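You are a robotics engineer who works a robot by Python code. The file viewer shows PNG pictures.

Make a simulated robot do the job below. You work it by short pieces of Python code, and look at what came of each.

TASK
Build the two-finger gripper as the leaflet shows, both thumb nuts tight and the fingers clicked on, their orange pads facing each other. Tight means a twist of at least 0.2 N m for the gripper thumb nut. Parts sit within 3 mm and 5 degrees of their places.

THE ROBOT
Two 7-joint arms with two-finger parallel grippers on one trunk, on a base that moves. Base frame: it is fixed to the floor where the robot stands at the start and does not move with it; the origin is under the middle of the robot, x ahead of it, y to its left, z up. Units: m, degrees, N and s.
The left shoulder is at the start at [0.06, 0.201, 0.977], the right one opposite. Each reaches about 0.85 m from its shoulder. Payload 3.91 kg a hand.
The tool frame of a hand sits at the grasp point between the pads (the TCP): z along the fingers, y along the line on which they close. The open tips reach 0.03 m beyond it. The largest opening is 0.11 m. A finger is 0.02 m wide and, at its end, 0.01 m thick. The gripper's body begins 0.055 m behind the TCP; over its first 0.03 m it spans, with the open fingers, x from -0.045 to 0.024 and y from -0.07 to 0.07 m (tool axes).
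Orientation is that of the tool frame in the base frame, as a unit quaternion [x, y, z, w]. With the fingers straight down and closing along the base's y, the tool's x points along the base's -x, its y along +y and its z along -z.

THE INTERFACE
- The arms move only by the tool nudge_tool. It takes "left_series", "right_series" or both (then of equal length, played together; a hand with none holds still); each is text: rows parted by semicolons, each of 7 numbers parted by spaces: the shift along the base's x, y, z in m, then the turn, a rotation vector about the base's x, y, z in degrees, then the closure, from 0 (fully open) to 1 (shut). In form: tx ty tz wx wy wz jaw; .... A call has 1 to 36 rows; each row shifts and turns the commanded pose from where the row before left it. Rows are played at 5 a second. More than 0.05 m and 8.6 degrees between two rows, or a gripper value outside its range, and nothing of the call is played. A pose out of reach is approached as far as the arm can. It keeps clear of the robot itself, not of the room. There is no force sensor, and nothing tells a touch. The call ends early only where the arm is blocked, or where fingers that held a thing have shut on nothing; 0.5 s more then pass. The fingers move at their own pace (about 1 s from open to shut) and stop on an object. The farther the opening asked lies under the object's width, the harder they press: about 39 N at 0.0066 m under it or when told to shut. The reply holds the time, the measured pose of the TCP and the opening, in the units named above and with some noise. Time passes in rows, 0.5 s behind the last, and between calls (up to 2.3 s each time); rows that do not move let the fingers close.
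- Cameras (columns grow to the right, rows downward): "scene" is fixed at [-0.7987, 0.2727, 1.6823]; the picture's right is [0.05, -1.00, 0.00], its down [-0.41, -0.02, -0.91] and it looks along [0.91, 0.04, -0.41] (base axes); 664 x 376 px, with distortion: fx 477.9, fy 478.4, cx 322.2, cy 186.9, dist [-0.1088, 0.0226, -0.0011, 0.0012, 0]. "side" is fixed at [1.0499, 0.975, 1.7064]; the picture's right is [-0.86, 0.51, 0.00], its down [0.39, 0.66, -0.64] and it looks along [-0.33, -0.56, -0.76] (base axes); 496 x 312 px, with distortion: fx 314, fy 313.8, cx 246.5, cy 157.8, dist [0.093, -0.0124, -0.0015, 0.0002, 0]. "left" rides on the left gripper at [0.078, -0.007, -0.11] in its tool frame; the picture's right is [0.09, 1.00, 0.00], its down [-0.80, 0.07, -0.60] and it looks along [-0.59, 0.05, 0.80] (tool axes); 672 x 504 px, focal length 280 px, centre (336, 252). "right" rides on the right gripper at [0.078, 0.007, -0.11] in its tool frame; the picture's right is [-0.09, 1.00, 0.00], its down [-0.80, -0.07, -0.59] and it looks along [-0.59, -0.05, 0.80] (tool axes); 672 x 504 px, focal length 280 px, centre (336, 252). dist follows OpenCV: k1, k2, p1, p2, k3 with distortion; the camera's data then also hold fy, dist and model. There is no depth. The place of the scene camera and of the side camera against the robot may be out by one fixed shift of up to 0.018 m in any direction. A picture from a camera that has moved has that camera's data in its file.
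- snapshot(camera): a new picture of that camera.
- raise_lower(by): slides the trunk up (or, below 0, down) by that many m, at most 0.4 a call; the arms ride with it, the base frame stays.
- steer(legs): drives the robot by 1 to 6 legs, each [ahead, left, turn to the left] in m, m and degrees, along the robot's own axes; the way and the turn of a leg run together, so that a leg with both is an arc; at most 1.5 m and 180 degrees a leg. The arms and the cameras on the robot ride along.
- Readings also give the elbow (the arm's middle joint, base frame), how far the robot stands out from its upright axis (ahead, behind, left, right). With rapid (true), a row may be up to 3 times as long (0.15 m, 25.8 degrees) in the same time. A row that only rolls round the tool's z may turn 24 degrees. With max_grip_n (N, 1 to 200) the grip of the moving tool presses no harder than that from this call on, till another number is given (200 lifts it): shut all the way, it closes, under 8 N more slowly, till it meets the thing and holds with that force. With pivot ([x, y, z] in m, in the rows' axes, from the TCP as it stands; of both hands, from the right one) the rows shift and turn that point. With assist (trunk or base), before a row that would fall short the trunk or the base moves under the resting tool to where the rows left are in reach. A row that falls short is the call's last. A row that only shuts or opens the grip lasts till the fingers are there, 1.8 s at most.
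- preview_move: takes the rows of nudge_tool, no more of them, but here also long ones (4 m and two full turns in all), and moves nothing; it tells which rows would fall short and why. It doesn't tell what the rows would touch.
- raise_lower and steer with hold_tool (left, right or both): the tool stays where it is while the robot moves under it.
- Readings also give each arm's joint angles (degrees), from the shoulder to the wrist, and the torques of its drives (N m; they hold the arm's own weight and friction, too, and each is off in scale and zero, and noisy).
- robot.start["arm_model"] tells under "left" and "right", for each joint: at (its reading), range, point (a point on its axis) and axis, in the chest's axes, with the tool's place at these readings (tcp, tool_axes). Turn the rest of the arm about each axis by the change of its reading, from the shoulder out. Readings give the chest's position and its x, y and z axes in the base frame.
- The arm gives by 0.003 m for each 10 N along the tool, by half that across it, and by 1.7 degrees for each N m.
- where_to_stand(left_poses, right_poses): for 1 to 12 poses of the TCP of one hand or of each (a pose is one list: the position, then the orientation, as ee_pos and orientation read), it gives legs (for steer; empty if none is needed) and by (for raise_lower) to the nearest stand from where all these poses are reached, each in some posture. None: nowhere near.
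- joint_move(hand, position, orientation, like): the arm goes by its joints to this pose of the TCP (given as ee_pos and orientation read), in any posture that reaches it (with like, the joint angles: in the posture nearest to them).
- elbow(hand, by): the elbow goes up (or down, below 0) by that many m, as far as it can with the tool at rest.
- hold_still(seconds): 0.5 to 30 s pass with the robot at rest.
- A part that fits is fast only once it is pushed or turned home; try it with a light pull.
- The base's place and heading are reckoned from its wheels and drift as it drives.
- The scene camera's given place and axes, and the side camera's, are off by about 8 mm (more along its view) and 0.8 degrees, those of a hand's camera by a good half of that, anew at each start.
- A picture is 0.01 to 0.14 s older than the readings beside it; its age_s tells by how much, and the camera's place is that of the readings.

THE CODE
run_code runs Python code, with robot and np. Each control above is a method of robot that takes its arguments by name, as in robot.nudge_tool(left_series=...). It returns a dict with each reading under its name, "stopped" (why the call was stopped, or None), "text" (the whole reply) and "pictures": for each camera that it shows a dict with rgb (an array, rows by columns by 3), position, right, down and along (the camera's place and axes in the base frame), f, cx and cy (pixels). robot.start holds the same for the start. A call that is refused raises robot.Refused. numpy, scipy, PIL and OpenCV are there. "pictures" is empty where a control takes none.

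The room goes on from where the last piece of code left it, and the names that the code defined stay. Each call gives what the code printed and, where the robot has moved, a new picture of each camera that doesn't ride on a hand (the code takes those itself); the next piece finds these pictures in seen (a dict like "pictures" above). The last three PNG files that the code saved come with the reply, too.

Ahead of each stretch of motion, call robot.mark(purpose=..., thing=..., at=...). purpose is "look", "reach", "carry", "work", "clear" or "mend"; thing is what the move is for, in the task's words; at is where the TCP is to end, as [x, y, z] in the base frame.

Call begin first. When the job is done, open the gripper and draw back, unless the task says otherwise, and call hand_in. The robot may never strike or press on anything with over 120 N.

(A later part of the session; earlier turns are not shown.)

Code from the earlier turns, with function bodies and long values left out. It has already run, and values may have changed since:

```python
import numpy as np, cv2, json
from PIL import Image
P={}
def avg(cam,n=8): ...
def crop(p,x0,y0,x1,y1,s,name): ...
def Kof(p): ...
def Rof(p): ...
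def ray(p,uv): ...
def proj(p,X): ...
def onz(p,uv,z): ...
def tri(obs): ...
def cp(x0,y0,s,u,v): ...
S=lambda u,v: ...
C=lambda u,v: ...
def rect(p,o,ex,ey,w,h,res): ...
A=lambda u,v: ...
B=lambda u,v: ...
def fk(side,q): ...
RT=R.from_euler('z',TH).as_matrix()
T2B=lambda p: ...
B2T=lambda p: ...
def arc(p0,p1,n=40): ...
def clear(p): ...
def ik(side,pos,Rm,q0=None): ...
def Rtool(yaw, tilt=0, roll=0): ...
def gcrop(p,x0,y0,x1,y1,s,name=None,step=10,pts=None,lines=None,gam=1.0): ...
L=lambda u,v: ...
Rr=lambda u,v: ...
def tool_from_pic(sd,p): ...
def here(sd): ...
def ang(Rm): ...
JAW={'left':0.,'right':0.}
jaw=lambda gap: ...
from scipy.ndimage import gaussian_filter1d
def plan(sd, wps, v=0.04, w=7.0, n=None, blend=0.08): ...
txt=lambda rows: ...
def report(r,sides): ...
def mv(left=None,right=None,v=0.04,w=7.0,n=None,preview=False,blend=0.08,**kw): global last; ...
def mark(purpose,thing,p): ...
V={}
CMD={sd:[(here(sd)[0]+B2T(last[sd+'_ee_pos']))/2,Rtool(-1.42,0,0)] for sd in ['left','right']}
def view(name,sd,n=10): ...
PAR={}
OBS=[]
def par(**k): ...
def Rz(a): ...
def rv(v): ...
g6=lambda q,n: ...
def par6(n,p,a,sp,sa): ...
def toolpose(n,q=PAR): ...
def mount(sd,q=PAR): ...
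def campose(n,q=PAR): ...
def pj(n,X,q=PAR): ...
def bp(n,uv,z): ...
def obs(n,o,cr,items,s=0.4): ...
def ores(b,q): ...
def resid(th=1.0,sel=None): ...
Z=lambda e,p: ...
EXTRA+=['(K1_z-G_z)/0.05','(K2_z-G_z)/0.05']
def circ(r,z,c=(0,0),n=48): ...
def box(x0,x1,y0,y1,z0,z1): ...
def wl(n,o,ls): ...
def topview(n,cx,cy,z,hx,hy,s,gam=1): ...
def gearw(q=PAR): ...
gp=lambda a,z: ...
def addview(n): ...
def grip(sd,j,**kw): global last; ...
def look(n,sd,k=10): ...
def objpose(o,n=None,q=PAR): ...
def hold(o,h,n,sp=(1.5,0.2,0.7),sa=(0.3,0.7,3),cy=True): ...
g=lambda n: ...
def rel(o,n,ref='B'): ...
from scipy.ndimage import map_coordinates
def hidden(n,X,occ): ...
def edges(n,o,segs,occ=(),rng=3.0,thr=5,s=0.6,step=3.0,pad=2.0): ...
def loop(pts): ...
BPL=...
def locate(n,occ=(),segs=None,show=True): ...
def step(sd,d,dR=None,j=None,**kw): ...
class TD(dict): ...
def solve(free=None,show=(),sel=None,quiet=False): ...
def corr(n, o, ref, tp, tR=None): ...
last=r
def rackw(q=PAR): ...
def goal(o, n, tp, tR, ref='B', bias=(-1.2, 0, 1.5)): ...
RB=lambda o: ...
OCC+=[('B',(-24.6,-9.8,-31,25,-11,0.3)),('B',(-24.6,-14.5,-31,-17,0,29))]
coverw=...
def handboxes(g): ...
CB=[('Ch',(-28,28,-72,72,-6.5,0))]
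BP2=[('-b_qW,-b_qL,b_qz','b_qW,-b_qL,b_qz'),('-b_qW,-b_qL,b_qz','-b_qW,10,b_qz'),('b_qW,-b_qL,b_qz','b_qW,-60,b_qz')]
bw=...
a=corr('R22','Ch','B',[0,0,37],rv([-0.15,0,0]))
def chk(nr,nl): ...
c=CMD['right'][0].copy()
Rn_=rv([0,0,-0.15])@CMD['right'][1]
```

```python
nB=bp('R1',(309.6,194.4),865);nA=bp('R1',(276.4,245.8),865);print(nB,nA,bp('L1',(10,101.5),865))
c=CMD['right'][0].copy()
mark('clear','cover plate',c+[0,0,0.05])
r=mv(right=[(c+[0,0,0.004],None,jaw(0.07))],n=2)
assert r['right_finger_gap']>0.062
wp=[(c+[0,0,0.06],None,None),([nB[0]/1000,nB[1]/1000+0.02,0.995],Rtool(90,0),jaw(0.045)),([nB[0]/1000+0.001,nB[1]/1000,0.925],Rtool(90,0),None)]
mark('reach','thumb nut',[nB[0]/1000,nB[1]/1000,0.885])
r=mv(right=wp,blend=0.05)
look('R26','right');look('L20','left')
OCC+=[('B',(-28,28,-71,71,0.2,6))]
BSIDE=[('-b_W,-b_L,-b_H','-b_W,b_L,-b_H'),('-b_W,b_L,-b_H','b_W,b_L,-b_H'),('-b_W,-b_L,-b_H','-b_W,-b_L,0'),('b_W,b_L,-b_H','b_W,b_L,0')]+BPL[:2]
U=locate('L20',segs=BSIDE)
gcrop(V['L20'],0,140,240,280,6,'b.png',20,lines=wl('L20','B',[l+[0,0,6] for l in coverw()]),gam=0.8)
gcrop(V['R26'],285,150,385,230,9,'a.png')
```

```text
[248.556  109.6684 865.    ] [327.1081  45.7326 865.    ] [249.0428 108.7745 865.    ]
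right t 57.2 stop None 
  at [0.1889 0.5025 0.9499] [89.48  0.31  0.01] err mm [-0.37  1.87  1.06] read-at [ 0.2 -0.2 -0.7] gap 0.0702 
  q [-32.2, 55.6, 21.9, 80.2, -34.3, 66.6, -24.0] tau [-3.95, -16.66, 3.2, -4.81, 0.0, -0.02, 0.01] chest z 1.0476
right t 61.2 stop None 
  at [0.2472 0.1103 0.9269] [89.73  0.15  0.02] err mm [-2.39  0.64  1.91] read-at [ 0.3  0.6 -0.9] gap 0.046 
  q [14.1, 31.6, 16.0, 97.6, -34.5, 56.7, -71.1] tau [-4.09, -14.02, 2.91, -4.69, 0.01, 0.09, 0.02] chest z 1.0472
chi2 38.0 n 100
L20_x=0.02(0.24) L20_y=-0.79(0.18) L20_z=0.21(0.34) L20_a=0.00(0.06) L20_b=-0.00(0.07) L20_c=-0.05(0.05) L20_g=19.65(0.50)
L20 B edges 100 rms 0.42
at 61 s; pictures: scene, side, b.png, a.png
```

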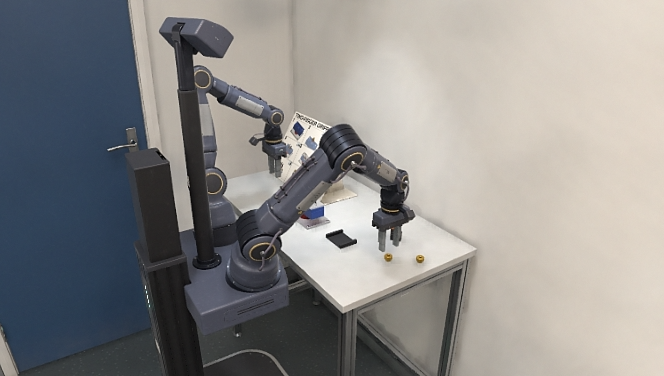

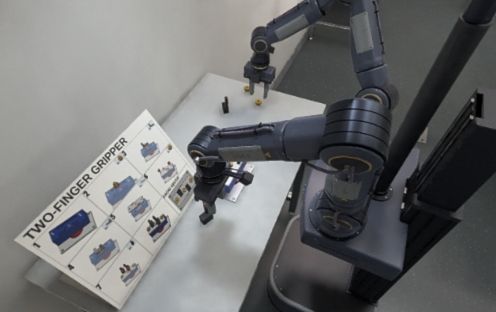

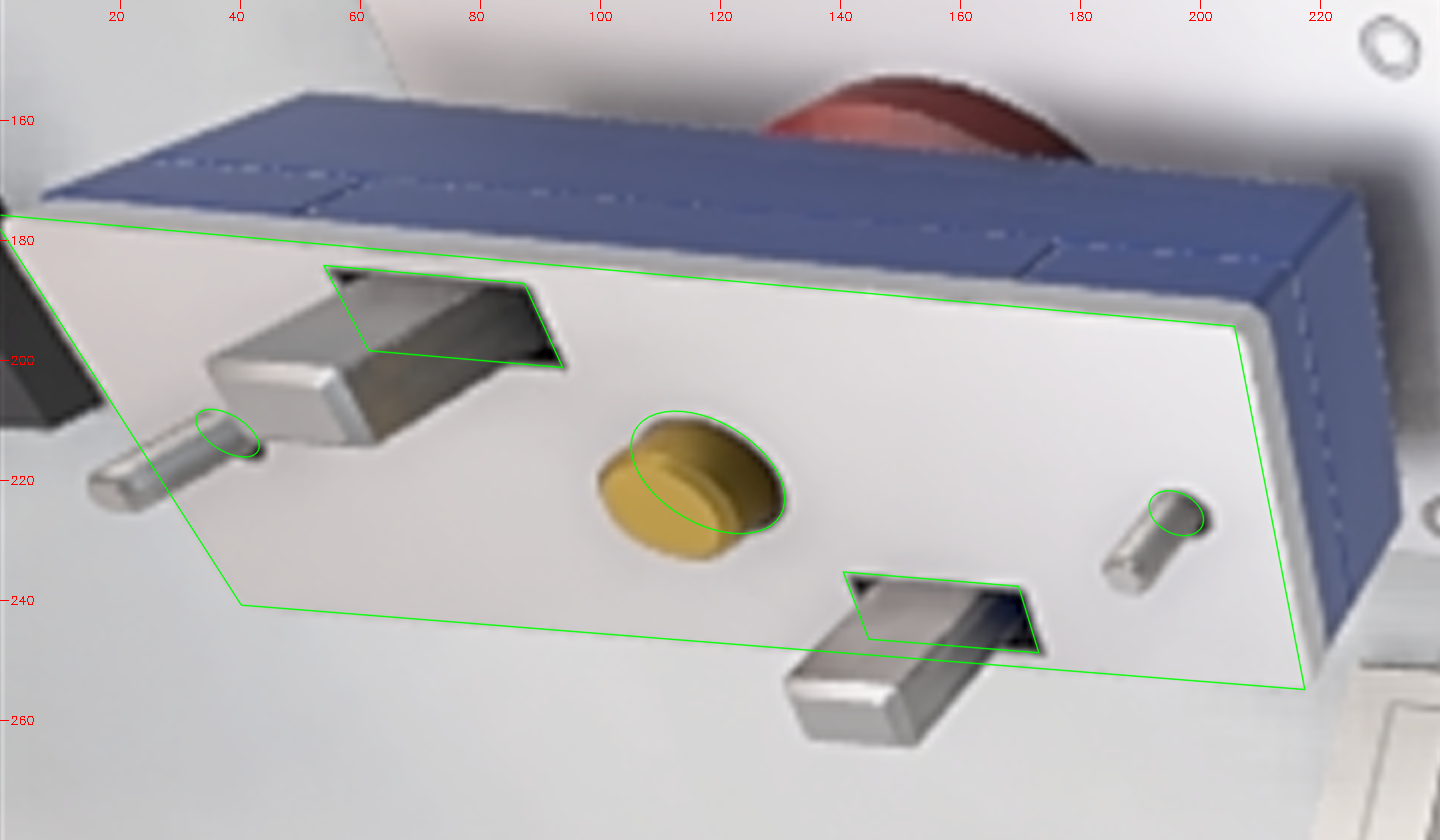

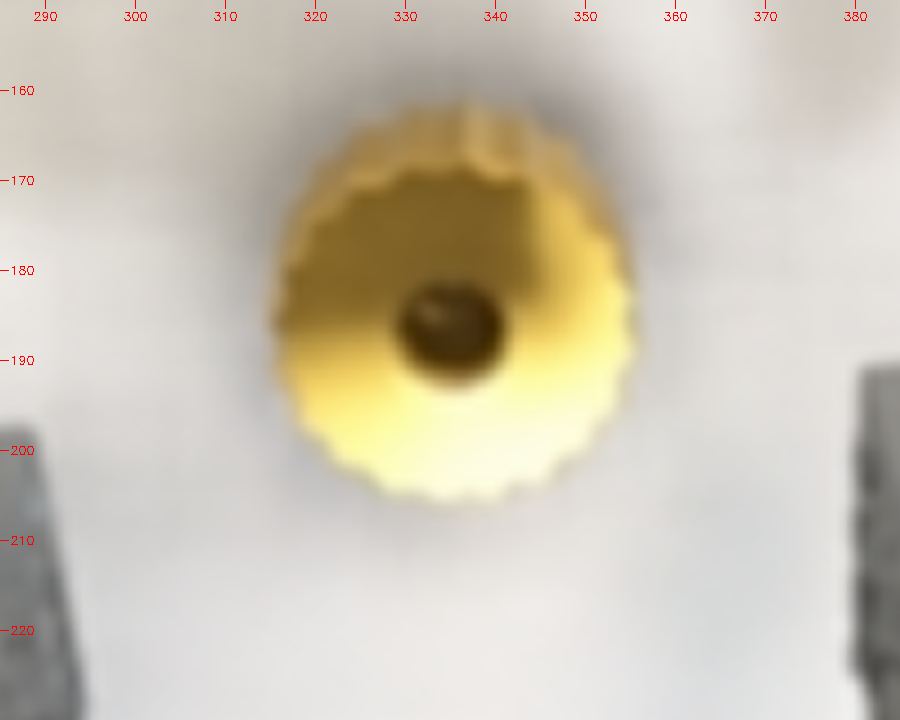

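```python
for b in OBS:
    if 'nrm' in b and 'w' not in b: b['w']=0.6
par6('NB',[248.6,109.5,849],[0,0,0],5,0); par(n_H=(16,4),n_R=(13,1),n_h=(6,4)); EXTRA.append('(NB_z-G_z)/0.05')
obs('R1','NB',(255,170,8),[('0,0,n_H',437,196)]);obs('R26','NB',(285,150,9),[('0,0,n_H',453,337)])
obs('L1','NB',(0,0,1),[('0,0,n_H',10,101.5)],1.0)
solve(free=['NB','n','R26'],show=['NB','n','R26'],sel=lambda b:b['o']=='NB')
nutw=lambda:[circ(PAR['n_R'],PAR['n_H']),circ(3.5,PAR['n_H']),circ(PAR['n_R'],PAR['n_h'])]
a=gcrop(V['R26'],305,155,365,215,8,lines=wl('R26','NB',nutw()));b=gcrop(V['L1'],0,85,40,125,12,lines=wl('L1','NB',nutw()));c=gcrop(P['scene'],410,248,430,268,24)
Image.fromarray(np.hstack([a,b,c])).save('a.png')
print(rel('tool','R26','NB'))
```

```text
chi2 1.2 n 7
NB_x=248.01(0.41) NB_y=109.99(0.39) NB_z=848.71(0.05)
n_H=17.48(0.83) n_R=13.00(1.00) n_h=6.00(4.00)
R26_x=0.28(0.39) R26_y=-0.03(0.45) R26_z=-0.00(0.49) R26_a=-0.00(0.07) R26_b=-0.01(0.07) R26_c=0.00(0.07) R26_g=23.00(0.50)
(array([-0.413 ,  0.5791, 77.7451]), array([89.797 ,  0.0049,  0.0766]))
at 61 s; pictures: a.png
```

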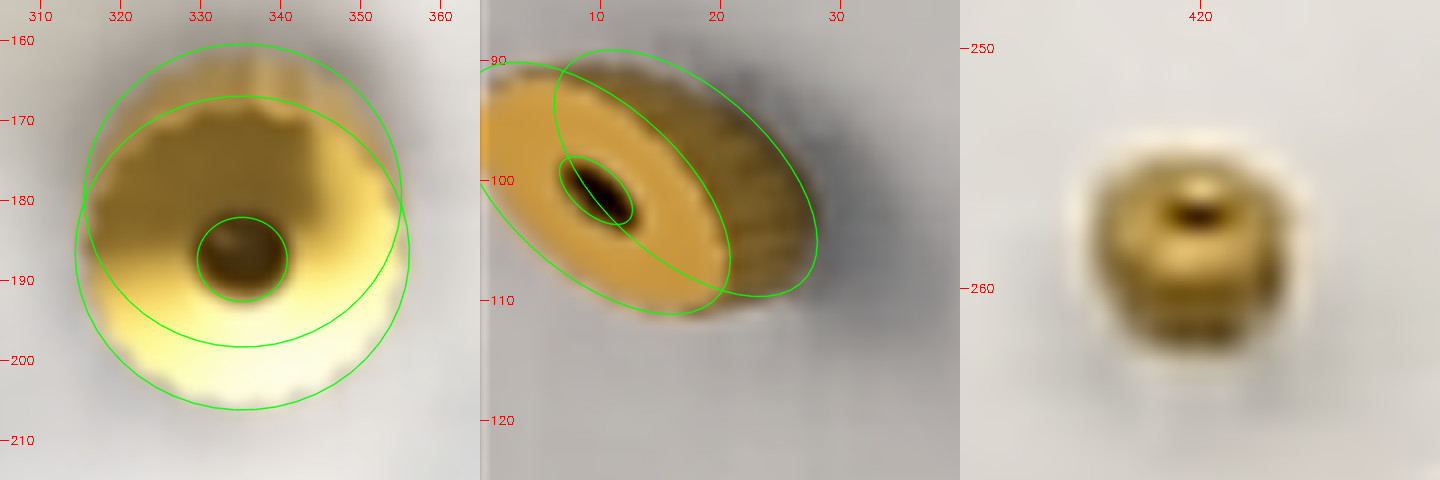

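```python
par(n_R=(12.4,0.5))
a=corr('R26','tool','NB',[0.2,-0.1,35.2],Rz(90))
r=mv(right=[(*a,jaw(0.037))],n=4)
look('R27','right')
def hole(n,o,z=None,rad=11):
    t,Ro=objpose(o,n); c=pj(n,t+Ro@[0,0,PAR['n_H'] if z is None else z])[0]
    im=V[n]['rgb'][...,0].astype(float)
    for it in range(3):
        pts=[]
        for a in np.linspace(0,2*np.pi,36,endpoint=False):
            d=np.array([np.cos(a),np.sin(a)]); rs=np.arange(2.5,rad,0.125); G=c+rs[:,None]*d
            pr=np.log(map_coordinates(im,[G[:,1],G[:,0]],order=1)+60); k=np.argmax(gaussian_filter1d(pr,5,order=1,mode='nearest')); pts.append(G[k])
        e=cv2.fitEllipse(np.array(pts,np.float32)); c=np.array(e[0])
    return c,e[1]
c,sz=hole('R27','NB');print(c,sz)
obs('R27','NB',(0,0,1),[('0,0,n_H',*c)])
solve(free=['NB','n','R26','R27'],show=['NB','n','R27'],sel=lambda b:b['o']=='NB')
print(rel('tool','R27','NB'))
gcrop(V['R27'],295,180,375,255,9,'a.png',lines=wl('R27','NB',nutw())+wl('R27','tool',[[(0,0,15),(0,0,30)]]),pts=[c])
```

```text
right t 62.4 stop None 
  at [0.2494 0.111  0.8838] [90.27  0.01 -0.15] err mm [-0.78  2.06  1.38] read-at [ 0.6 -0.8 -0.9] gap 0.0372 
  q [15.5, 36.5, 15.3, 99.0, -38.9, 51.1, -68.5] tau [-3.76, -14.44, 2.8, -3.89, 0.0, -0.05, -0.06] chest z 1.0474
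[336.9145 223.4611] (9.506529808044434, 14.34183120727539)
chi2 4.2 n 9
NB_x=248.38(0.32) NB_y=110.03(0.36) NB_z=848.71(0.05)
n_H=17.44(0.69) n_R=12.40(0.50) n_h=6.00(4.00)
R27_x=-0.64(0.33) R27_y=-0.12(0.41) R27_z=-0.10(0.47) R27_a=-0.00(0.07) R27_b=0.00(0.07) R27_c=-0.00(0.07) R27_g=18.60(0.50)
(array([ 0.6512,  0.4855, 34.5576]), array([90.248 , -0.1996, -0.1569]))
at 62 s; pictures: scene, side, a.png
```

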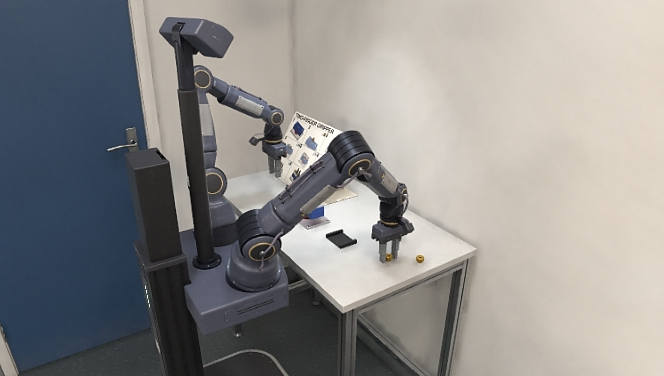

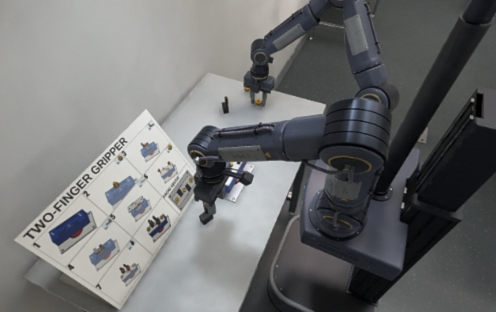

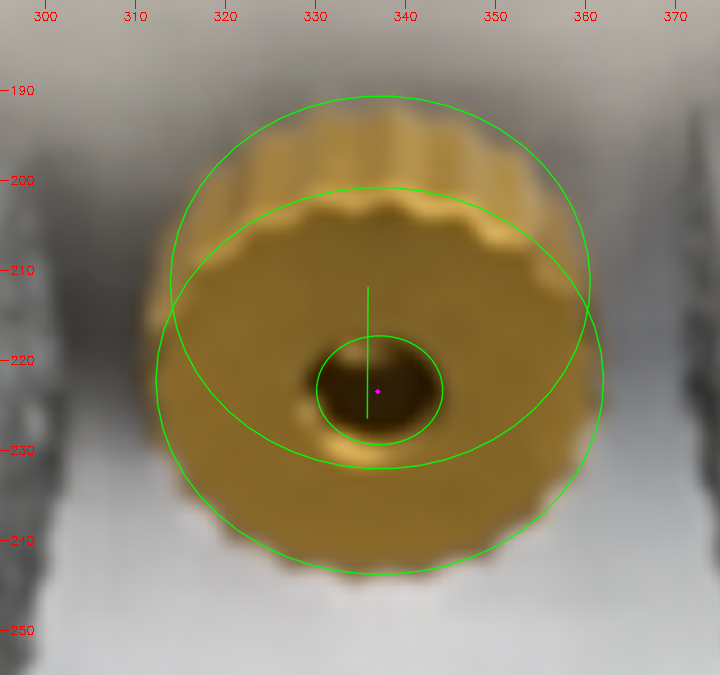

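```python
OBS.pop(); obs('R27','NB',(295,180,9),[('0,0,n_H',373,398)])
solve(free=['NB','n','R26','R27'],show=['NB','n','R27'],sel=lambda b:b['o']=='NB')
r=grip('right',1.0); look('R28','right')
hold('NB','NBh','R27',sp=(1,0.2,0.5),sa=(0.3,0.5,0))
assert 0.02<r['right_finger_gap']<0.027
gl=goal('NBh','R28',[0,-58.9,28],Rz(125),bias=(-1.3,1.2,1.2)); print(gl[0],ang(gl[1]))
c=CMD['right'][0].copy()
wp=[(c+[0,0.01,0.09],Rtool(100,0),None),([*gl[0][:2],1.01],gl[1],None),(gl[0],None,None)]
pv=robot.preview_move(right_series=txt(plan('right',wp,blend=0.04,w=7.8)[0]))['text'];print(pv)
if 'every row' in pv:
    mark('carry','thumb nut',gl[0])
    r=mv(right=wp,blend=0.04,w=7.8)
    look('R29','right');look('L21','left');V['R29']['other']='L21';V['L21']['other']='R29'
    NBX=lambda o:[(o,(-13,13,-13,13,0,18))]
    U2=locate('L21',NBX('NBh'),segs=BSIDE)
    CTOP=[(f'{s}c_t{a},{s}c_s{b},6',f'{s}c_t{c},{s}c_s{d},6') for s in '+-' for a,b,c,d in [(0,0,0,1),(0,1,1,1),(1,1,1,0),(1,0,0,0)]]
    asm=[l+[0,0,6] for l in coverw()]+[circ(3,21.8,(0,s*58.9)) for s in(1,-1)]+box(-49.3,49.3,-79.4,79.4,-62.9,0)[:1]+box(-27.6,27.6,-71.4,71.4,-39.9,0)[:1]
    gcrop(V['R29'],170,20,450,295,4,'a.png',20,lines=wl('R29','NBh',nutw())+wl('R29','B',asm))
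    gcrop(V['L21'],0,170,100,270,8,'b.png',lines=wl('L21','NBh',nutw()))
```

```text
chi2 6.4 n 9
NB_x=248.44(0.33) NB_y=110.11(0.36) NB_z=848.71(0.05)
n_H=17.62(0.70) n_R=12.40(0.50) n_h=6.00(4.00)
R27_x=-0.79(0.33) R27_y=-0.27(0.41) R27_z=-0.20(0.47) R27_a=-0.00(0.07) R27_b=0.00(0.07) R27_c=-0.00(0.07) R27_g=18.60(0.50)
right t 63.2 stop None 
  at [0.2495 0.1108 0.8829] [90.22 -0.2  -0.12] err mm [-0.67  1.81  0.49] read-at [0.8 0.4 1.2] gap 0.0242 
  q [15.4, 36.5, 15.3, 98.9, -38.8, 51.3, -68.5] tau [-4.02, -14.51, 2.9, -4.26, -0.01, -0.03, -0.03] chest z 1.0474
in hand [ -0.163    0.5516 -34.4601] [ 0.1981 -0.1586  0.    ] -90.24832962080315
[0.1885 0.439  0.9797] [-145.3948   -0.1187    0.0154]
every row is in reach
right t 68.3 stop None 
  at [0.1868 0.4398 0.9818] [-145.63   -0.04    0.14] err mm [-1.65  0.82  2.13] read-at [-0.3  0.8 -0.3] gap 0.0242 
  q [-13.5, 52.4, 44.8, 88.4, -48.7, 76.0, -142.6] tau [-4.04, -15.42, 4.79, -4.19, 0.07, 0.08, -0.04] chest z 1.0469
chi2 39.2 n 100
L21_x=-0.06(0.24) L21_y=-0.79(0.18) L21_z=-0.59(0.34) L21_a=0.07(0.06) L21_b=-0.00(0.07) L21_c=0.00(0.05) L21_g=19.65(0.50)
L21 B edges 100 rms 0.4
at 68 s; pictures: scene, side, a.png, b.png
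```

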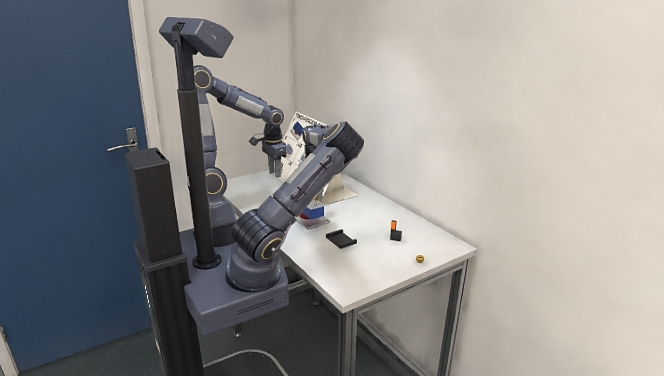

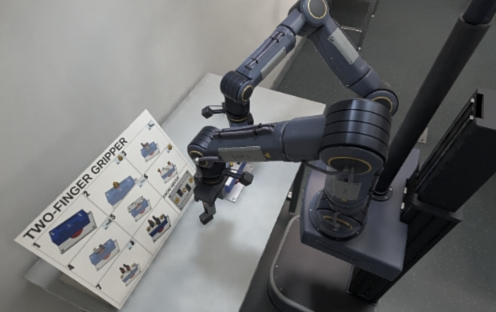

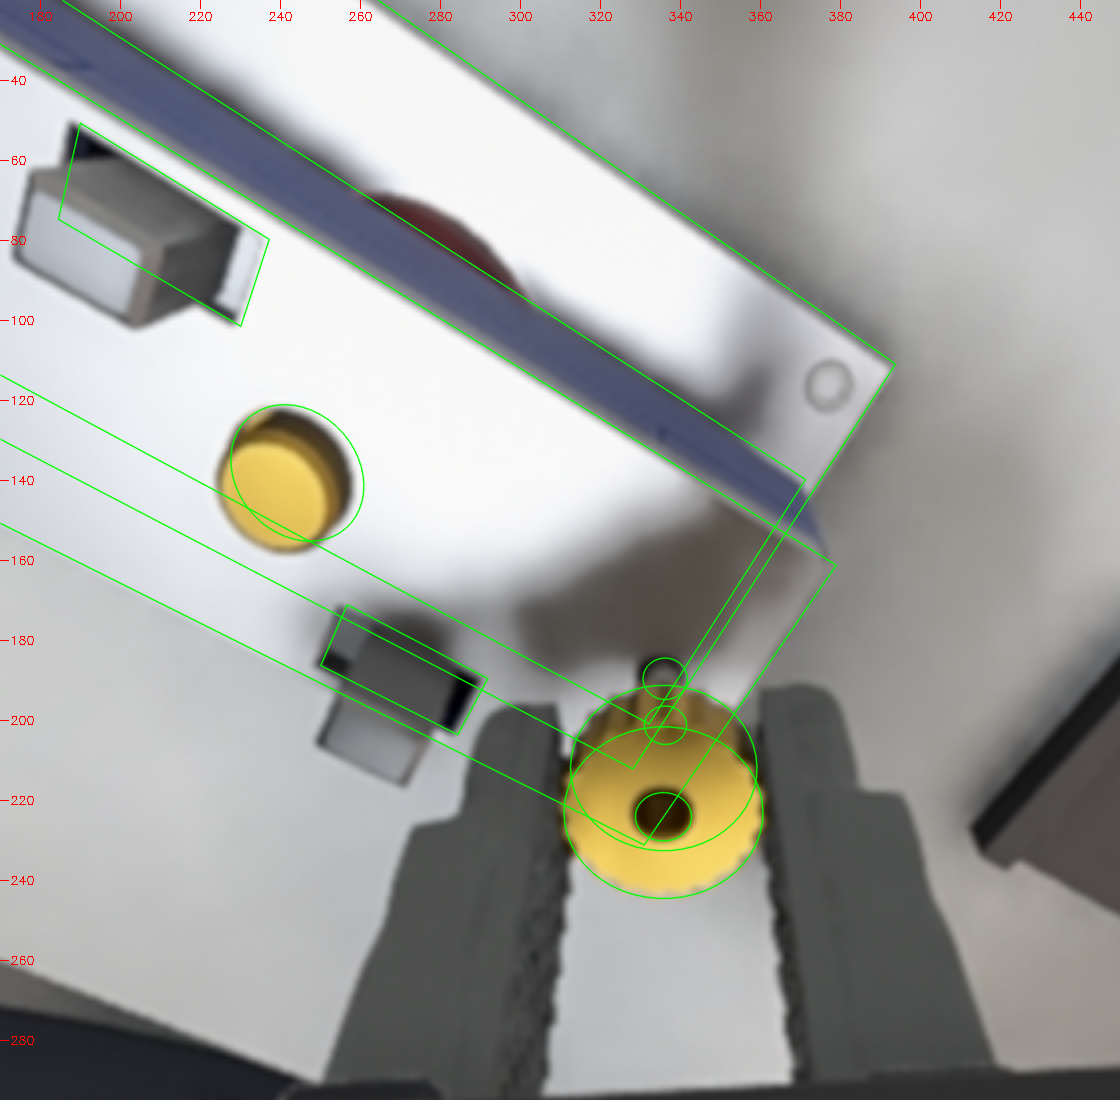

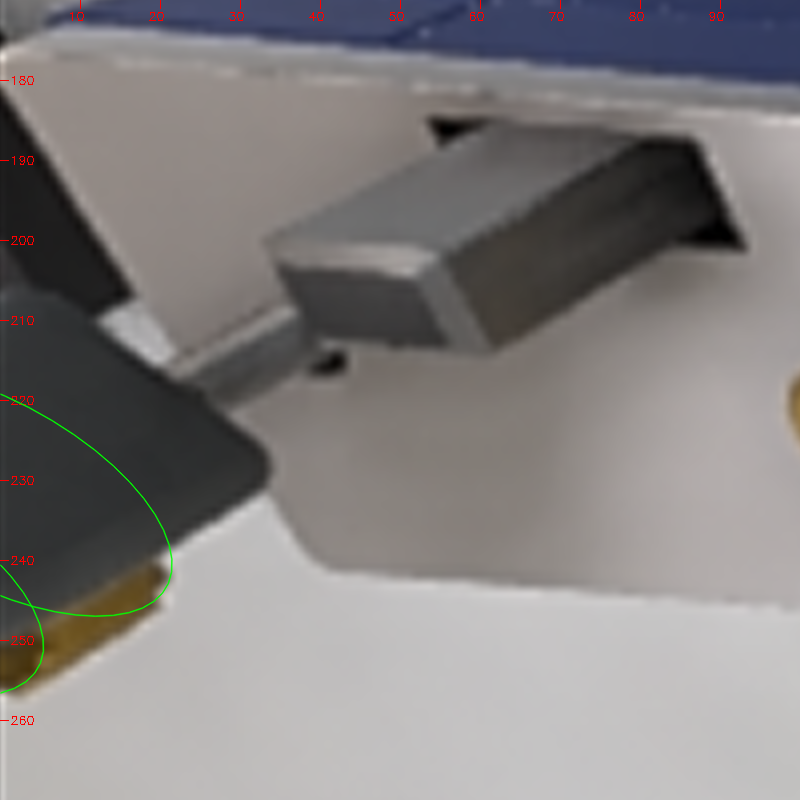

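```python
OCC+=[('B',(-27.3,27.3,-71.1,71.1,-39.5,0))]
PL4=loop(['-b_qW,-b_qL,b_qz','b_qW,-b_qL,b_qz','b_qW,b_qL,b_qz','-b_qW,b_qL,b_qz'])
par(p_x=(19.5,0.3),p_y=(24.1,0.5),p_z=(28.6,0.5),v_x=(0,0.3),v_y=(0,0.3),v_z=(6,0.5))
obs('R29','B',(170,20,4),[('b_kW,-b_kL,b_kz',828,386),('b_qW,-b_qL,b_qz',893,367),('v_x+c_t1,v_y+c_s1,v_z',70,120),('v_x+c_t0,v_y+c_s0,v_z',236,326),('v_x-c_t0,v_y-c_s1,v_z',483,679),('v_x-c_t1,v_y-c_s1,v_z',453,733),('v_x-c_t1,v_y-c_s0,v_z',313,663),('v_x-c_t0,v_y-c_s0,v_z',339,603),('0,0,g_H-b_D',274,495),('p_x-k_A,p_y+k_B,p_z-1',11,260),('p_x-k_A,p_y-k_B,p_z-1',137,331),('-p_x-k_A,-p_y+k_B,p_z-1',315,745),('-p_x-k_A,-p_y-k_B,p_z-1',404,788),('p_x+k_a,p_y+k_b,p_z',35,187),('p_x+k_a,p_y-k_b,p_z',143,249)],0.5)
obs('R29','NBh',(170,20,4),[('0,0,n_H',662,816)],0.4)
U=locate('R29',NBX('NBh'),segs=PL4);OBS[-1]['w']=0.4
print(rel('NBh','R29'))
obs('L20','B',(0,140,6),[('-b_kW,b_kL,b_kz',1391,46),('v_x-c_t1,v_y-c_s1,v_z',322,265),('v_x-c_t0,v_y-c_s0,v_z',567,370),('v_x+c_t0,v_y+c_s0,v_z',846,574),('v_x+c_t1,v_y+c_s1,v_z',1045,656),('0,0,g_H-b_D',662,506),('0,b_s,b_sH',1126,573),('0,-b_s,b_sH',114,493),('p_x+k_A,p_y+k_B,p_z-1',915,747),('-p_x+k_A,-p_y+k_B,p_z-1',372,446)],0.5)
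for b in OBS:
    if 'nrm' in b and 'w' not in b: b['w']=0.6
solve(show=['right','t','B','p','v','n','NBh','R29'])
print(rel('NBh','R29'),rel('tool','R29'))
```

```text
chi2 62.6 n 79
R29_x=0.68(0.13) R29_y=-0.54(0.10) R29_z=0.31(0.21) R29_a=0.08(0.06) R29_b=-0.15(0.05) R29_c=0.03(0.05) R29_g=12.10(0.50)
R29 B v_x+c_t1,v_y+c_s1,v_z [1.6 1.8]
R29 B v_x-c_t1,v_y-c_s0,v_z [0.8 1. ]
R29 B -p_x-k_A,-p_y+k_B,p_z-1 [-1.4 -0.4]
R29 B edges 47 rms 0.25
(array([  0.3113, -59.4089,  29.0819]), array([124.8856,  -0.2243,   0.0194]))
chi2 1017.6 n 4332
right_x=-5.56(0.22) right_y=-0.81(0.10) right_z=6.35(0.29) right_a=0.24(0.03) right_b=-0.16(0.06) right_c=-0.52(0.04)
t_fx=9.57(0.07) t_fz=30.81(0.51) t_sx=23.63(0.48) t_sz=-62.54(0.46) t_1=25.28(0.22) t_2=46.06(0.40) t_x0=0.42(0.28) t_y0=0.77(0.14)
B_x=187.85(0.15) B_y=499.33(0.10) B_z=918.43(0.28) B_a=-0.05(0.03) B_b=0.06(0.04) B_c=-0.64(0.04)
p_x=19.45(0.12) p_y=24.14(0.12) p_z=29.03(0.28)
v_x=0.21(0.13) v_y=0.53(0.12) v_z=6.22(0.23)
n_H=17.37(0.75) n_R=12.40(0.50) n_h=6.00(4.00)
NBh_x=-0.23(0.53) NBh_y=-0.04(0.15) NBh_z=-34.46(0.48) NBh_a=0.03(0.29) NBh_b=-0.16(0.50)
R29_x=0.25(0.27) R29_y=-0.29(0.20) R29_z=0.37(0.31) R29_a=0.01(0.07) R29_b=-0.04(0.06) R29_c=0.01(0.06) R29_g=12.10(0.50)
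(array([ -0.0064, -59.2397,  29.0981]), array([124.856 ,  -0.1643,  -0.0586])) (array([ -0.3345, -59.4427,  63.5521]), array([-144.8952,   -0.2804,    0.0603]))
at 68 s; pictures: none, as the robot has not moved
```

```python
PT=[e for s in '+-' for e in loop([f'{s}p_x-k_A,{s}p_y-k_B,p_z-1',f'{s}p_x+k_A,{s}p_y-k_B,p_z-1',f'{s}p_x+k_A,{s}p_y+k_B,p_z-1',f'{s}p_x-k_A,{s}p_y+k_B,p_z-1'])]
def farsegs(n):
    # silhouette edges of the post tops and the cover, on the side away from the camera
    tb,Rb=objpose('B'); c=Rb.T@(campose(n)[0]-tb); out=[]
    CO=loop(['v_x-c_W,v_y-c_L,v_z','v_x+c_W,v_y-c_L,v_z','v_x+c_W,v_y+c_L,v_z','v_x-c_W,v_y+c_L,v_z'])
    BB=loop(['-b_W,-b_L,-b_H','b_W,-b_L,-b_H','b_W,b_L,-b_H','-b_W,b_L,-b_H'])
    for L_,sg in((PT,-1),(BB,1)):
        for a,b in L_:
            A_=np.array(eval(a,{},PAR));B_=np.array(eval(b,{},PAR)); d=(B_-A_)[:2]; no=np.array([d[1],-d[0]])/np.linalg.norm(d)
            if sg*no@(c-A_)[:2]>10: out.append((a,b))
    return out
def loc2(n,occ=()):
    U=locate(n,occ,segs=PL4+farsegs(n),show=False);OBS[-1]['w']=0.5; return U
a=corr('R29','NBh','B',[0,-58.9,24])
r=mv(right=[(a[0],None,None),(a[0]-[0,0,0.0065],None,None)],n=5,blend=0)
look('R30','right');U=loc2('R30',NBX('NBh'));print(rel('NBh','R30'))
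gcrop(V['R30'],150,40,430,260,4.5,'a.png',20,lines=wl('R30','NBh',nutw()[:2]),pts=U)
```

```text
right t 69.5 stop None 
  at [0.1877 0.4409 0.97  ] [-145.64   -0.      0.1 ] err mm [-0.79  1.54  1.88] read-at [0.  0.2 0.4] gap 0.0242 
  q [-13.4, 53.3, 44.1, 89.0, -49.5, 74.6, -142.1] tau [-3.58, -14.68, 4.35, -4.36, -0.24, -0.14, -0.06] chest z 1.0469
R30 B edges 46 rms 0.07
(array([  0.3517, -58.5968,  17.3835]), array([124.8539,  -0.0418,  -0.1221]))
at 70 s; pictures: scene, side, a.png
```

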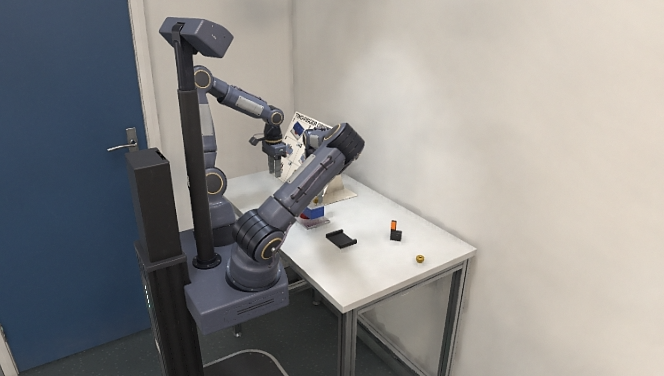

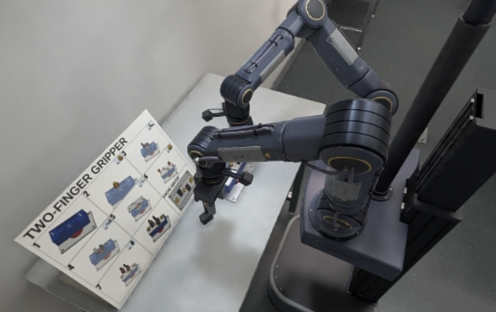

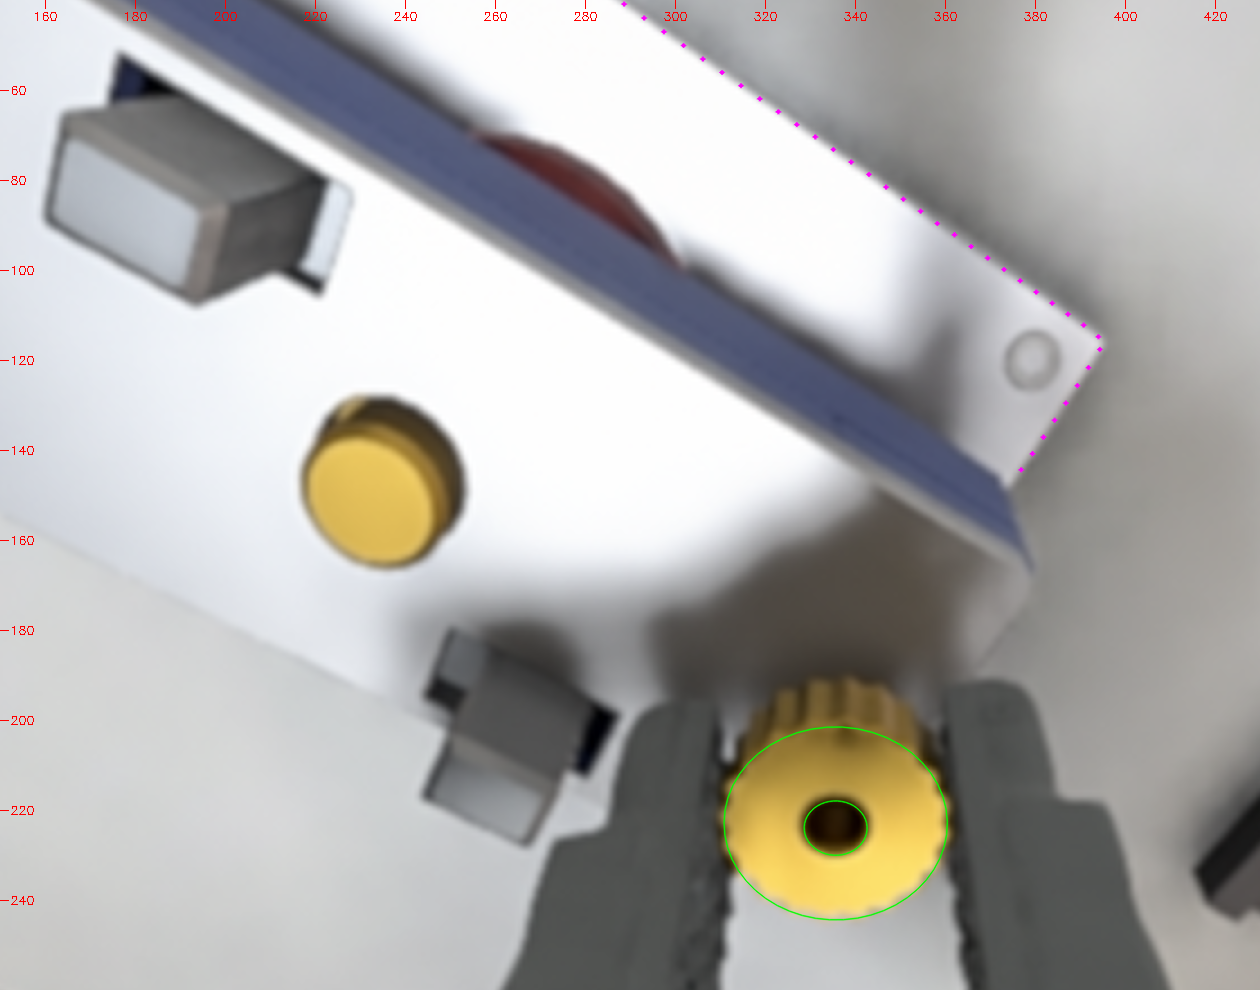

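```python
import inspect
OCC[:]=[('B',(-3.5,3.5,55.5,62.5,0.5,22)),('B',(-3.5,3.5,-62.5,-55.5,0.5,22)),('B',(-8,8,-8,8,0,16)),('B',(15.5,23.5,18,30,0,22)),('B',(-23.5,-15.5,-30,-18,0,22)),('B',(-27.6,27.6,-71,71,0.2,6)),('B',(-25,25,-69,69,-38,0))]
r=step('right',[-0.2,-0.2,-5.5],n=3)
look('R31','right');U=loc2('R31',NBX('NBh'));print(rel('NBh','R31'))
gcrop(V['R31'],150,40,430,260,3.5,'a.png',20,lines=wl('R31','NBh',nutw()[:2]),pts=U)
```

```text
right t 70.5 stop None 
  at [0.1865 0.44   0.965 ] [-145.49    0.08    0.09] err mm [-1.81  0.86  2.39] read-at [-1.3  0.8  0.7] gap 0.0244 
  q [-13.2, 53.7, 43.8, 89.5, -49.9, 73.8, -141.9] tau [-3.47, -15.78, 4.39, -4.58, -0.43, -0.19, 0.01] chest z 1.0469
R31 B edges 101 rms 1.12
(array([ -0.3652, -59.3688,  11.4631]), array([125.1977,  -0.1404,   0.0546]))
at 71 s; pictures: scene, side, a.png
```

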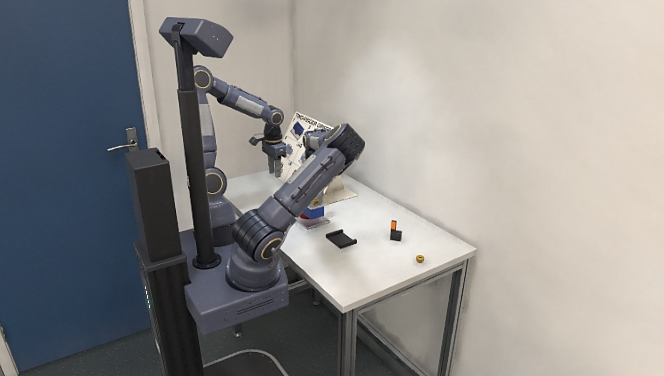

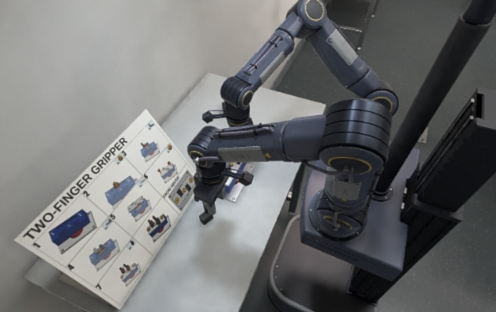

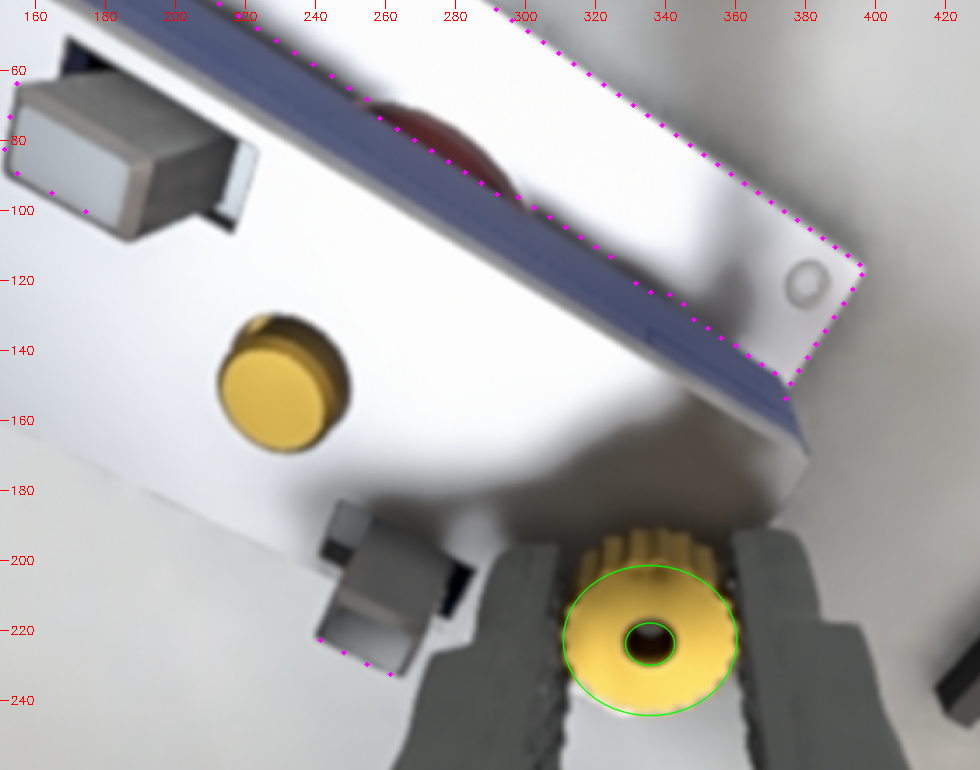

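```python
def nz(n,o): 
    return V[n]['p0'][2]+PAR[o+'_z']-PAR['B_z']
def loc2(n,occ=()):
    U=locate(n,occ,segs=PL4+[s for s in farsegs(n) if 'p_x' in s[0]],show=False);OBS[-1]['w']=0.5; return U
print(np.round(ores(OBS[-1],dict(PAR)),1))
U=loc2('R31',NBX('NBh'));print(rel('NBh','R31'))
r=step('right',[0,0,-4.0],n=2)
look('R32','right');U=loc2('R32',NBX('NBh'));print(rel('NBh','R32'),[nz(n,'NBh') for n in ('R29','R30','R31','R32')])
gcrop(V['R32'],150,40,430,260,3.5,'a.png',20,lines=wl('R32','NBh',nutw()[:2]),pts=U)
```

```text
[-1.6 -0.3 -0.2 -0.2 -0.1 -0.2 -0.1 -0.2 -0.1  0.   0.2  0.   0.2  0.1
  0.1  0.1  0.3  0.3  0.3  0.4  0.4  0.4  0.4  0.4  0.4  0.4  0.5  0.5
  0.5  0.6  0.6  0.7  0.7  0.7  0.7  0.8  0.8  0.9  0.9  0.9  0.9  0.9
  1.   1.   1.   1.1  1.1 -0.4 -0.6 -0.5 -0.2 -0.2 -0.1 -0.5 -0.8 -1.1
 -0.9  0.4  0.4  0.4 -0.1  0.3  0.   0.1 -2.  -2.1  0.2  0.4 -2.1 -2.
 -2.1 -2.2 -2.2 -1.9 -2.   0.6  0.3  0.3  0.3  0.3  0.4  0.4  0.6 -2.1
 -2.  -2.1 -2.1 -2.  -2.1 -2.  -2.1 -2.  -2.  -2.1 -2.1 -2.1 -2.  -2.1
 -2.1 -2.  -2. ]
R31 B edges 60 rms 0.3
(array([ -0.1009, -59.1263,  11.1619]), array([124.8791,  -0.0007,  -0.0094]))
right t 71.1 stop None 
  at [0.1865 0.4401 0.9649] [-145.48    0.04    0.11] err mm [-1.81  0.92  6.34] read-at [-1.3  0.7  0.8] gap 0.0244 
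  q [-13.2, 53.8, 43.8, 89.5, -49.9, 73.8, -141.9] tau [-3.45, -12.08, 2.72, -3.74, -0.52, -0.37, 0.02] chest z 1.047
R32 B edges 60 rms 0.27
(array([ -0.0722, -59.1271,  11.1751]), array([124.8893,  -0.0267,  -0.0037])) [np.float64(28.782979922945174), np.float64(17.308507594986395), np.float64(12.463401721587275), np.float64(12.437671293655171)]
at 71 s; pictures: scene, side, a.png
```

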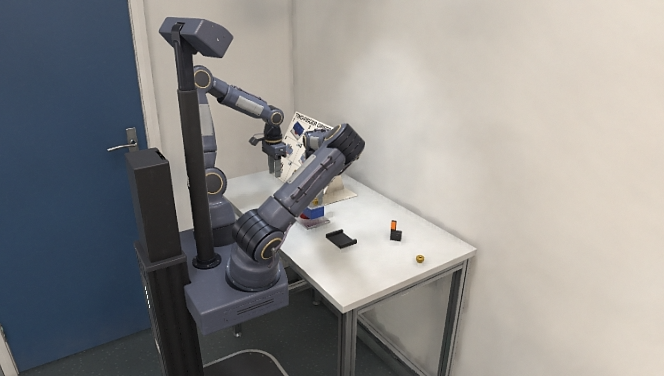

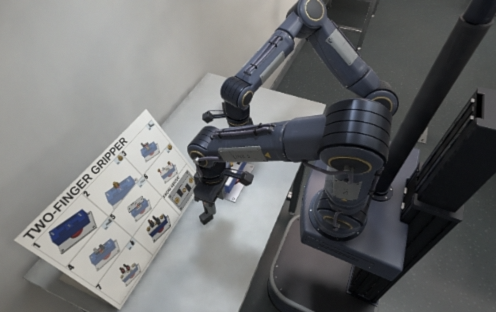

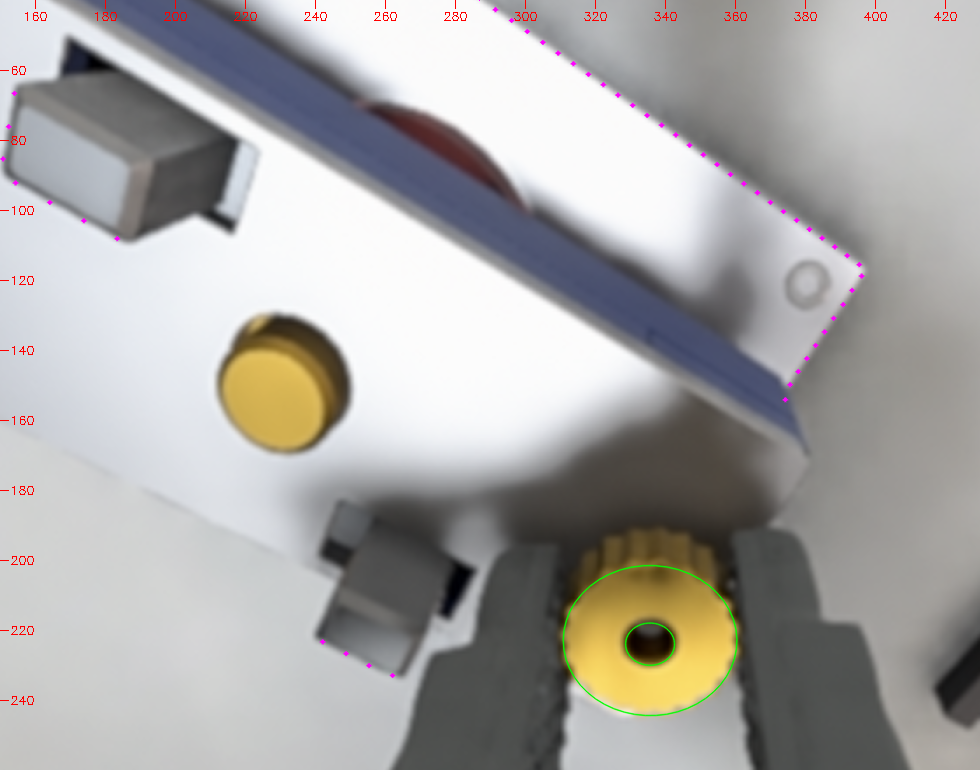

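```python
def roll(sd,deg,rate=22,dz=0,j=None,preview=False,**kw):
    # deg>0: clockwise seen from above (about the tool's own z)
    global last
    n=max(1,int(np.ceil(abs(deg)/rate+(1 if abs(deg)>2*rate else 0))))
    sp=np.ones(n)
    if n>2: sp[0]=sp[-1]=0.5
    sp/=sp.sum(); z=RT@CMD[sd][1][:,2]; j=JAW[sd] if j is None else j
    rows=[[0,0,dz/1000*s,*(z*deg*s),j] for s in sp]
    if preview: return robot.preview_move(**{sd+'_series':txt(rows)})['text']
    r=robot.nudge_tool(**{sd+'_series':txt(rows)},**kw); last=r
    CMD[sd]=[CMD[sd][0]+[0,0,dz/1000],CMD[sd][1]@Rz(deg)];JAW[sd]=j; report(r,[sd]); print('  cmd ang',ang(CMD[sd][1]).round(2)); return r
print(roll('right',300,preview=True))
mark('work','thumb nut',CMD['right'][0])
r=roll('right',150,max_grip_n=20)
look('R33','right');U=loc2('R33',NBX('NBh'));print(rel('NBh','R33'),nz('R33','NBh'))
gcrop(V['R33'],200,100,480,295,4,'a.png',20,lines=wl('R33','NBh',nutw()[:2]),pts=U)
```

```text
every row is in reach
right t 73.1 stop None 
  at [0.186  0.4408 0.9629] [64.98 -0.08  0.11] err mm [-2.24  1.68  4.28] read-at [-0.7  0.   2.3] gap 0.0243 
  q [-31.8, 46.1, 13.6, 89.3, -27.7, 62.8, -7.4] tau [-2.95, -12.48, 1.17, -5.03, -0.35, -0.6, 0.02] chest z 1.047
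  cmd ang [64.61  0.1  -0.07]
R33 B edges 98 rms 0.64
(array([ -0.3629, -58.5092,  10.6513]), array([-24.5178,  -0.0231,   0.149 ])) 11.156455085087146
at 73 s; pictures: scene, side, a.png
```

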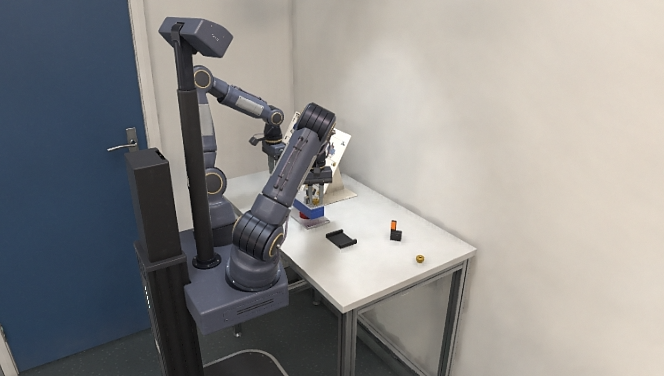

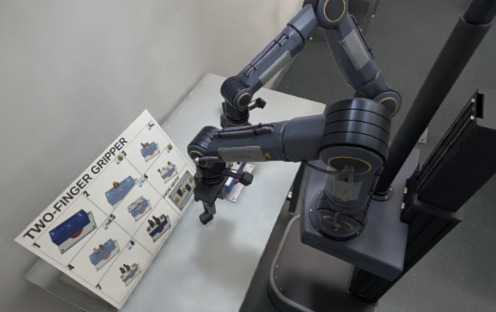

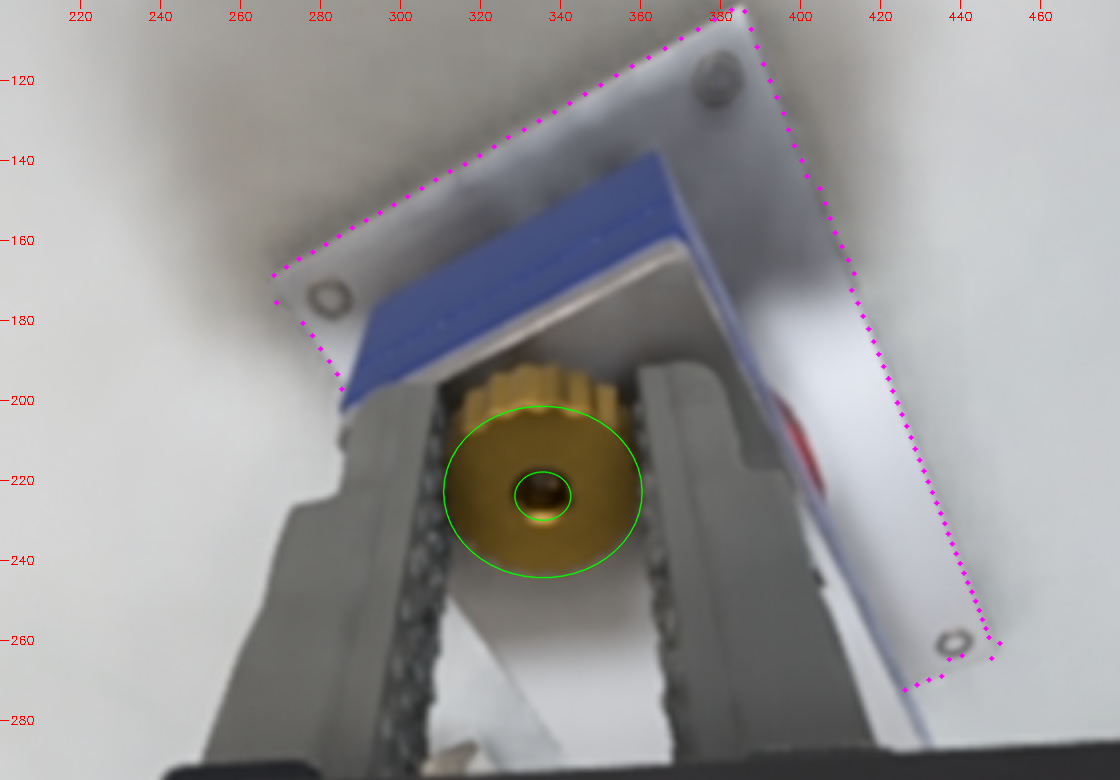

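```python
pv=roll('right',175,preview=True);print(pv)
r=roll('right',175 if 'every row' in pv else 150)
look('R34','right');U=loc2('R34',NBX('NBh'));print(rel('NBh','R34'),nz('R34','NBh'))
gcrop(V['R34'],200,20,480,275,3.5,'a.png',20,lines=wl('R34','NBh',nutw()[:2]),pts=U)
```

```text
every row is in reach
right t 75.2 stop None 
  at [0.1874 0.4407 0.9626] [-109.95   -0.23   -0.1 ] err mm [-0.9   1.52  3.99] read-at [ 0.5 -0.   1. ] gap 0.0244 
  q [-60.1, 48.9, -29.3, 89.7, 7.2, 58.0, 141.4] tau [-2.36, -10.7, -1.22, -4.92, -0.03, -0.58, 0.04] chest z 1.0471
  cmd ang [-110.39   -0.09    0.08]
R34 B edges 48 rms 0.51
(array([ -0.1461, -58.7314,  10.9138]), array([160.4592,  -0.0316,   0.2708])) 10.214247977114155
at 75 s; pictures: scene, side, a.png
```

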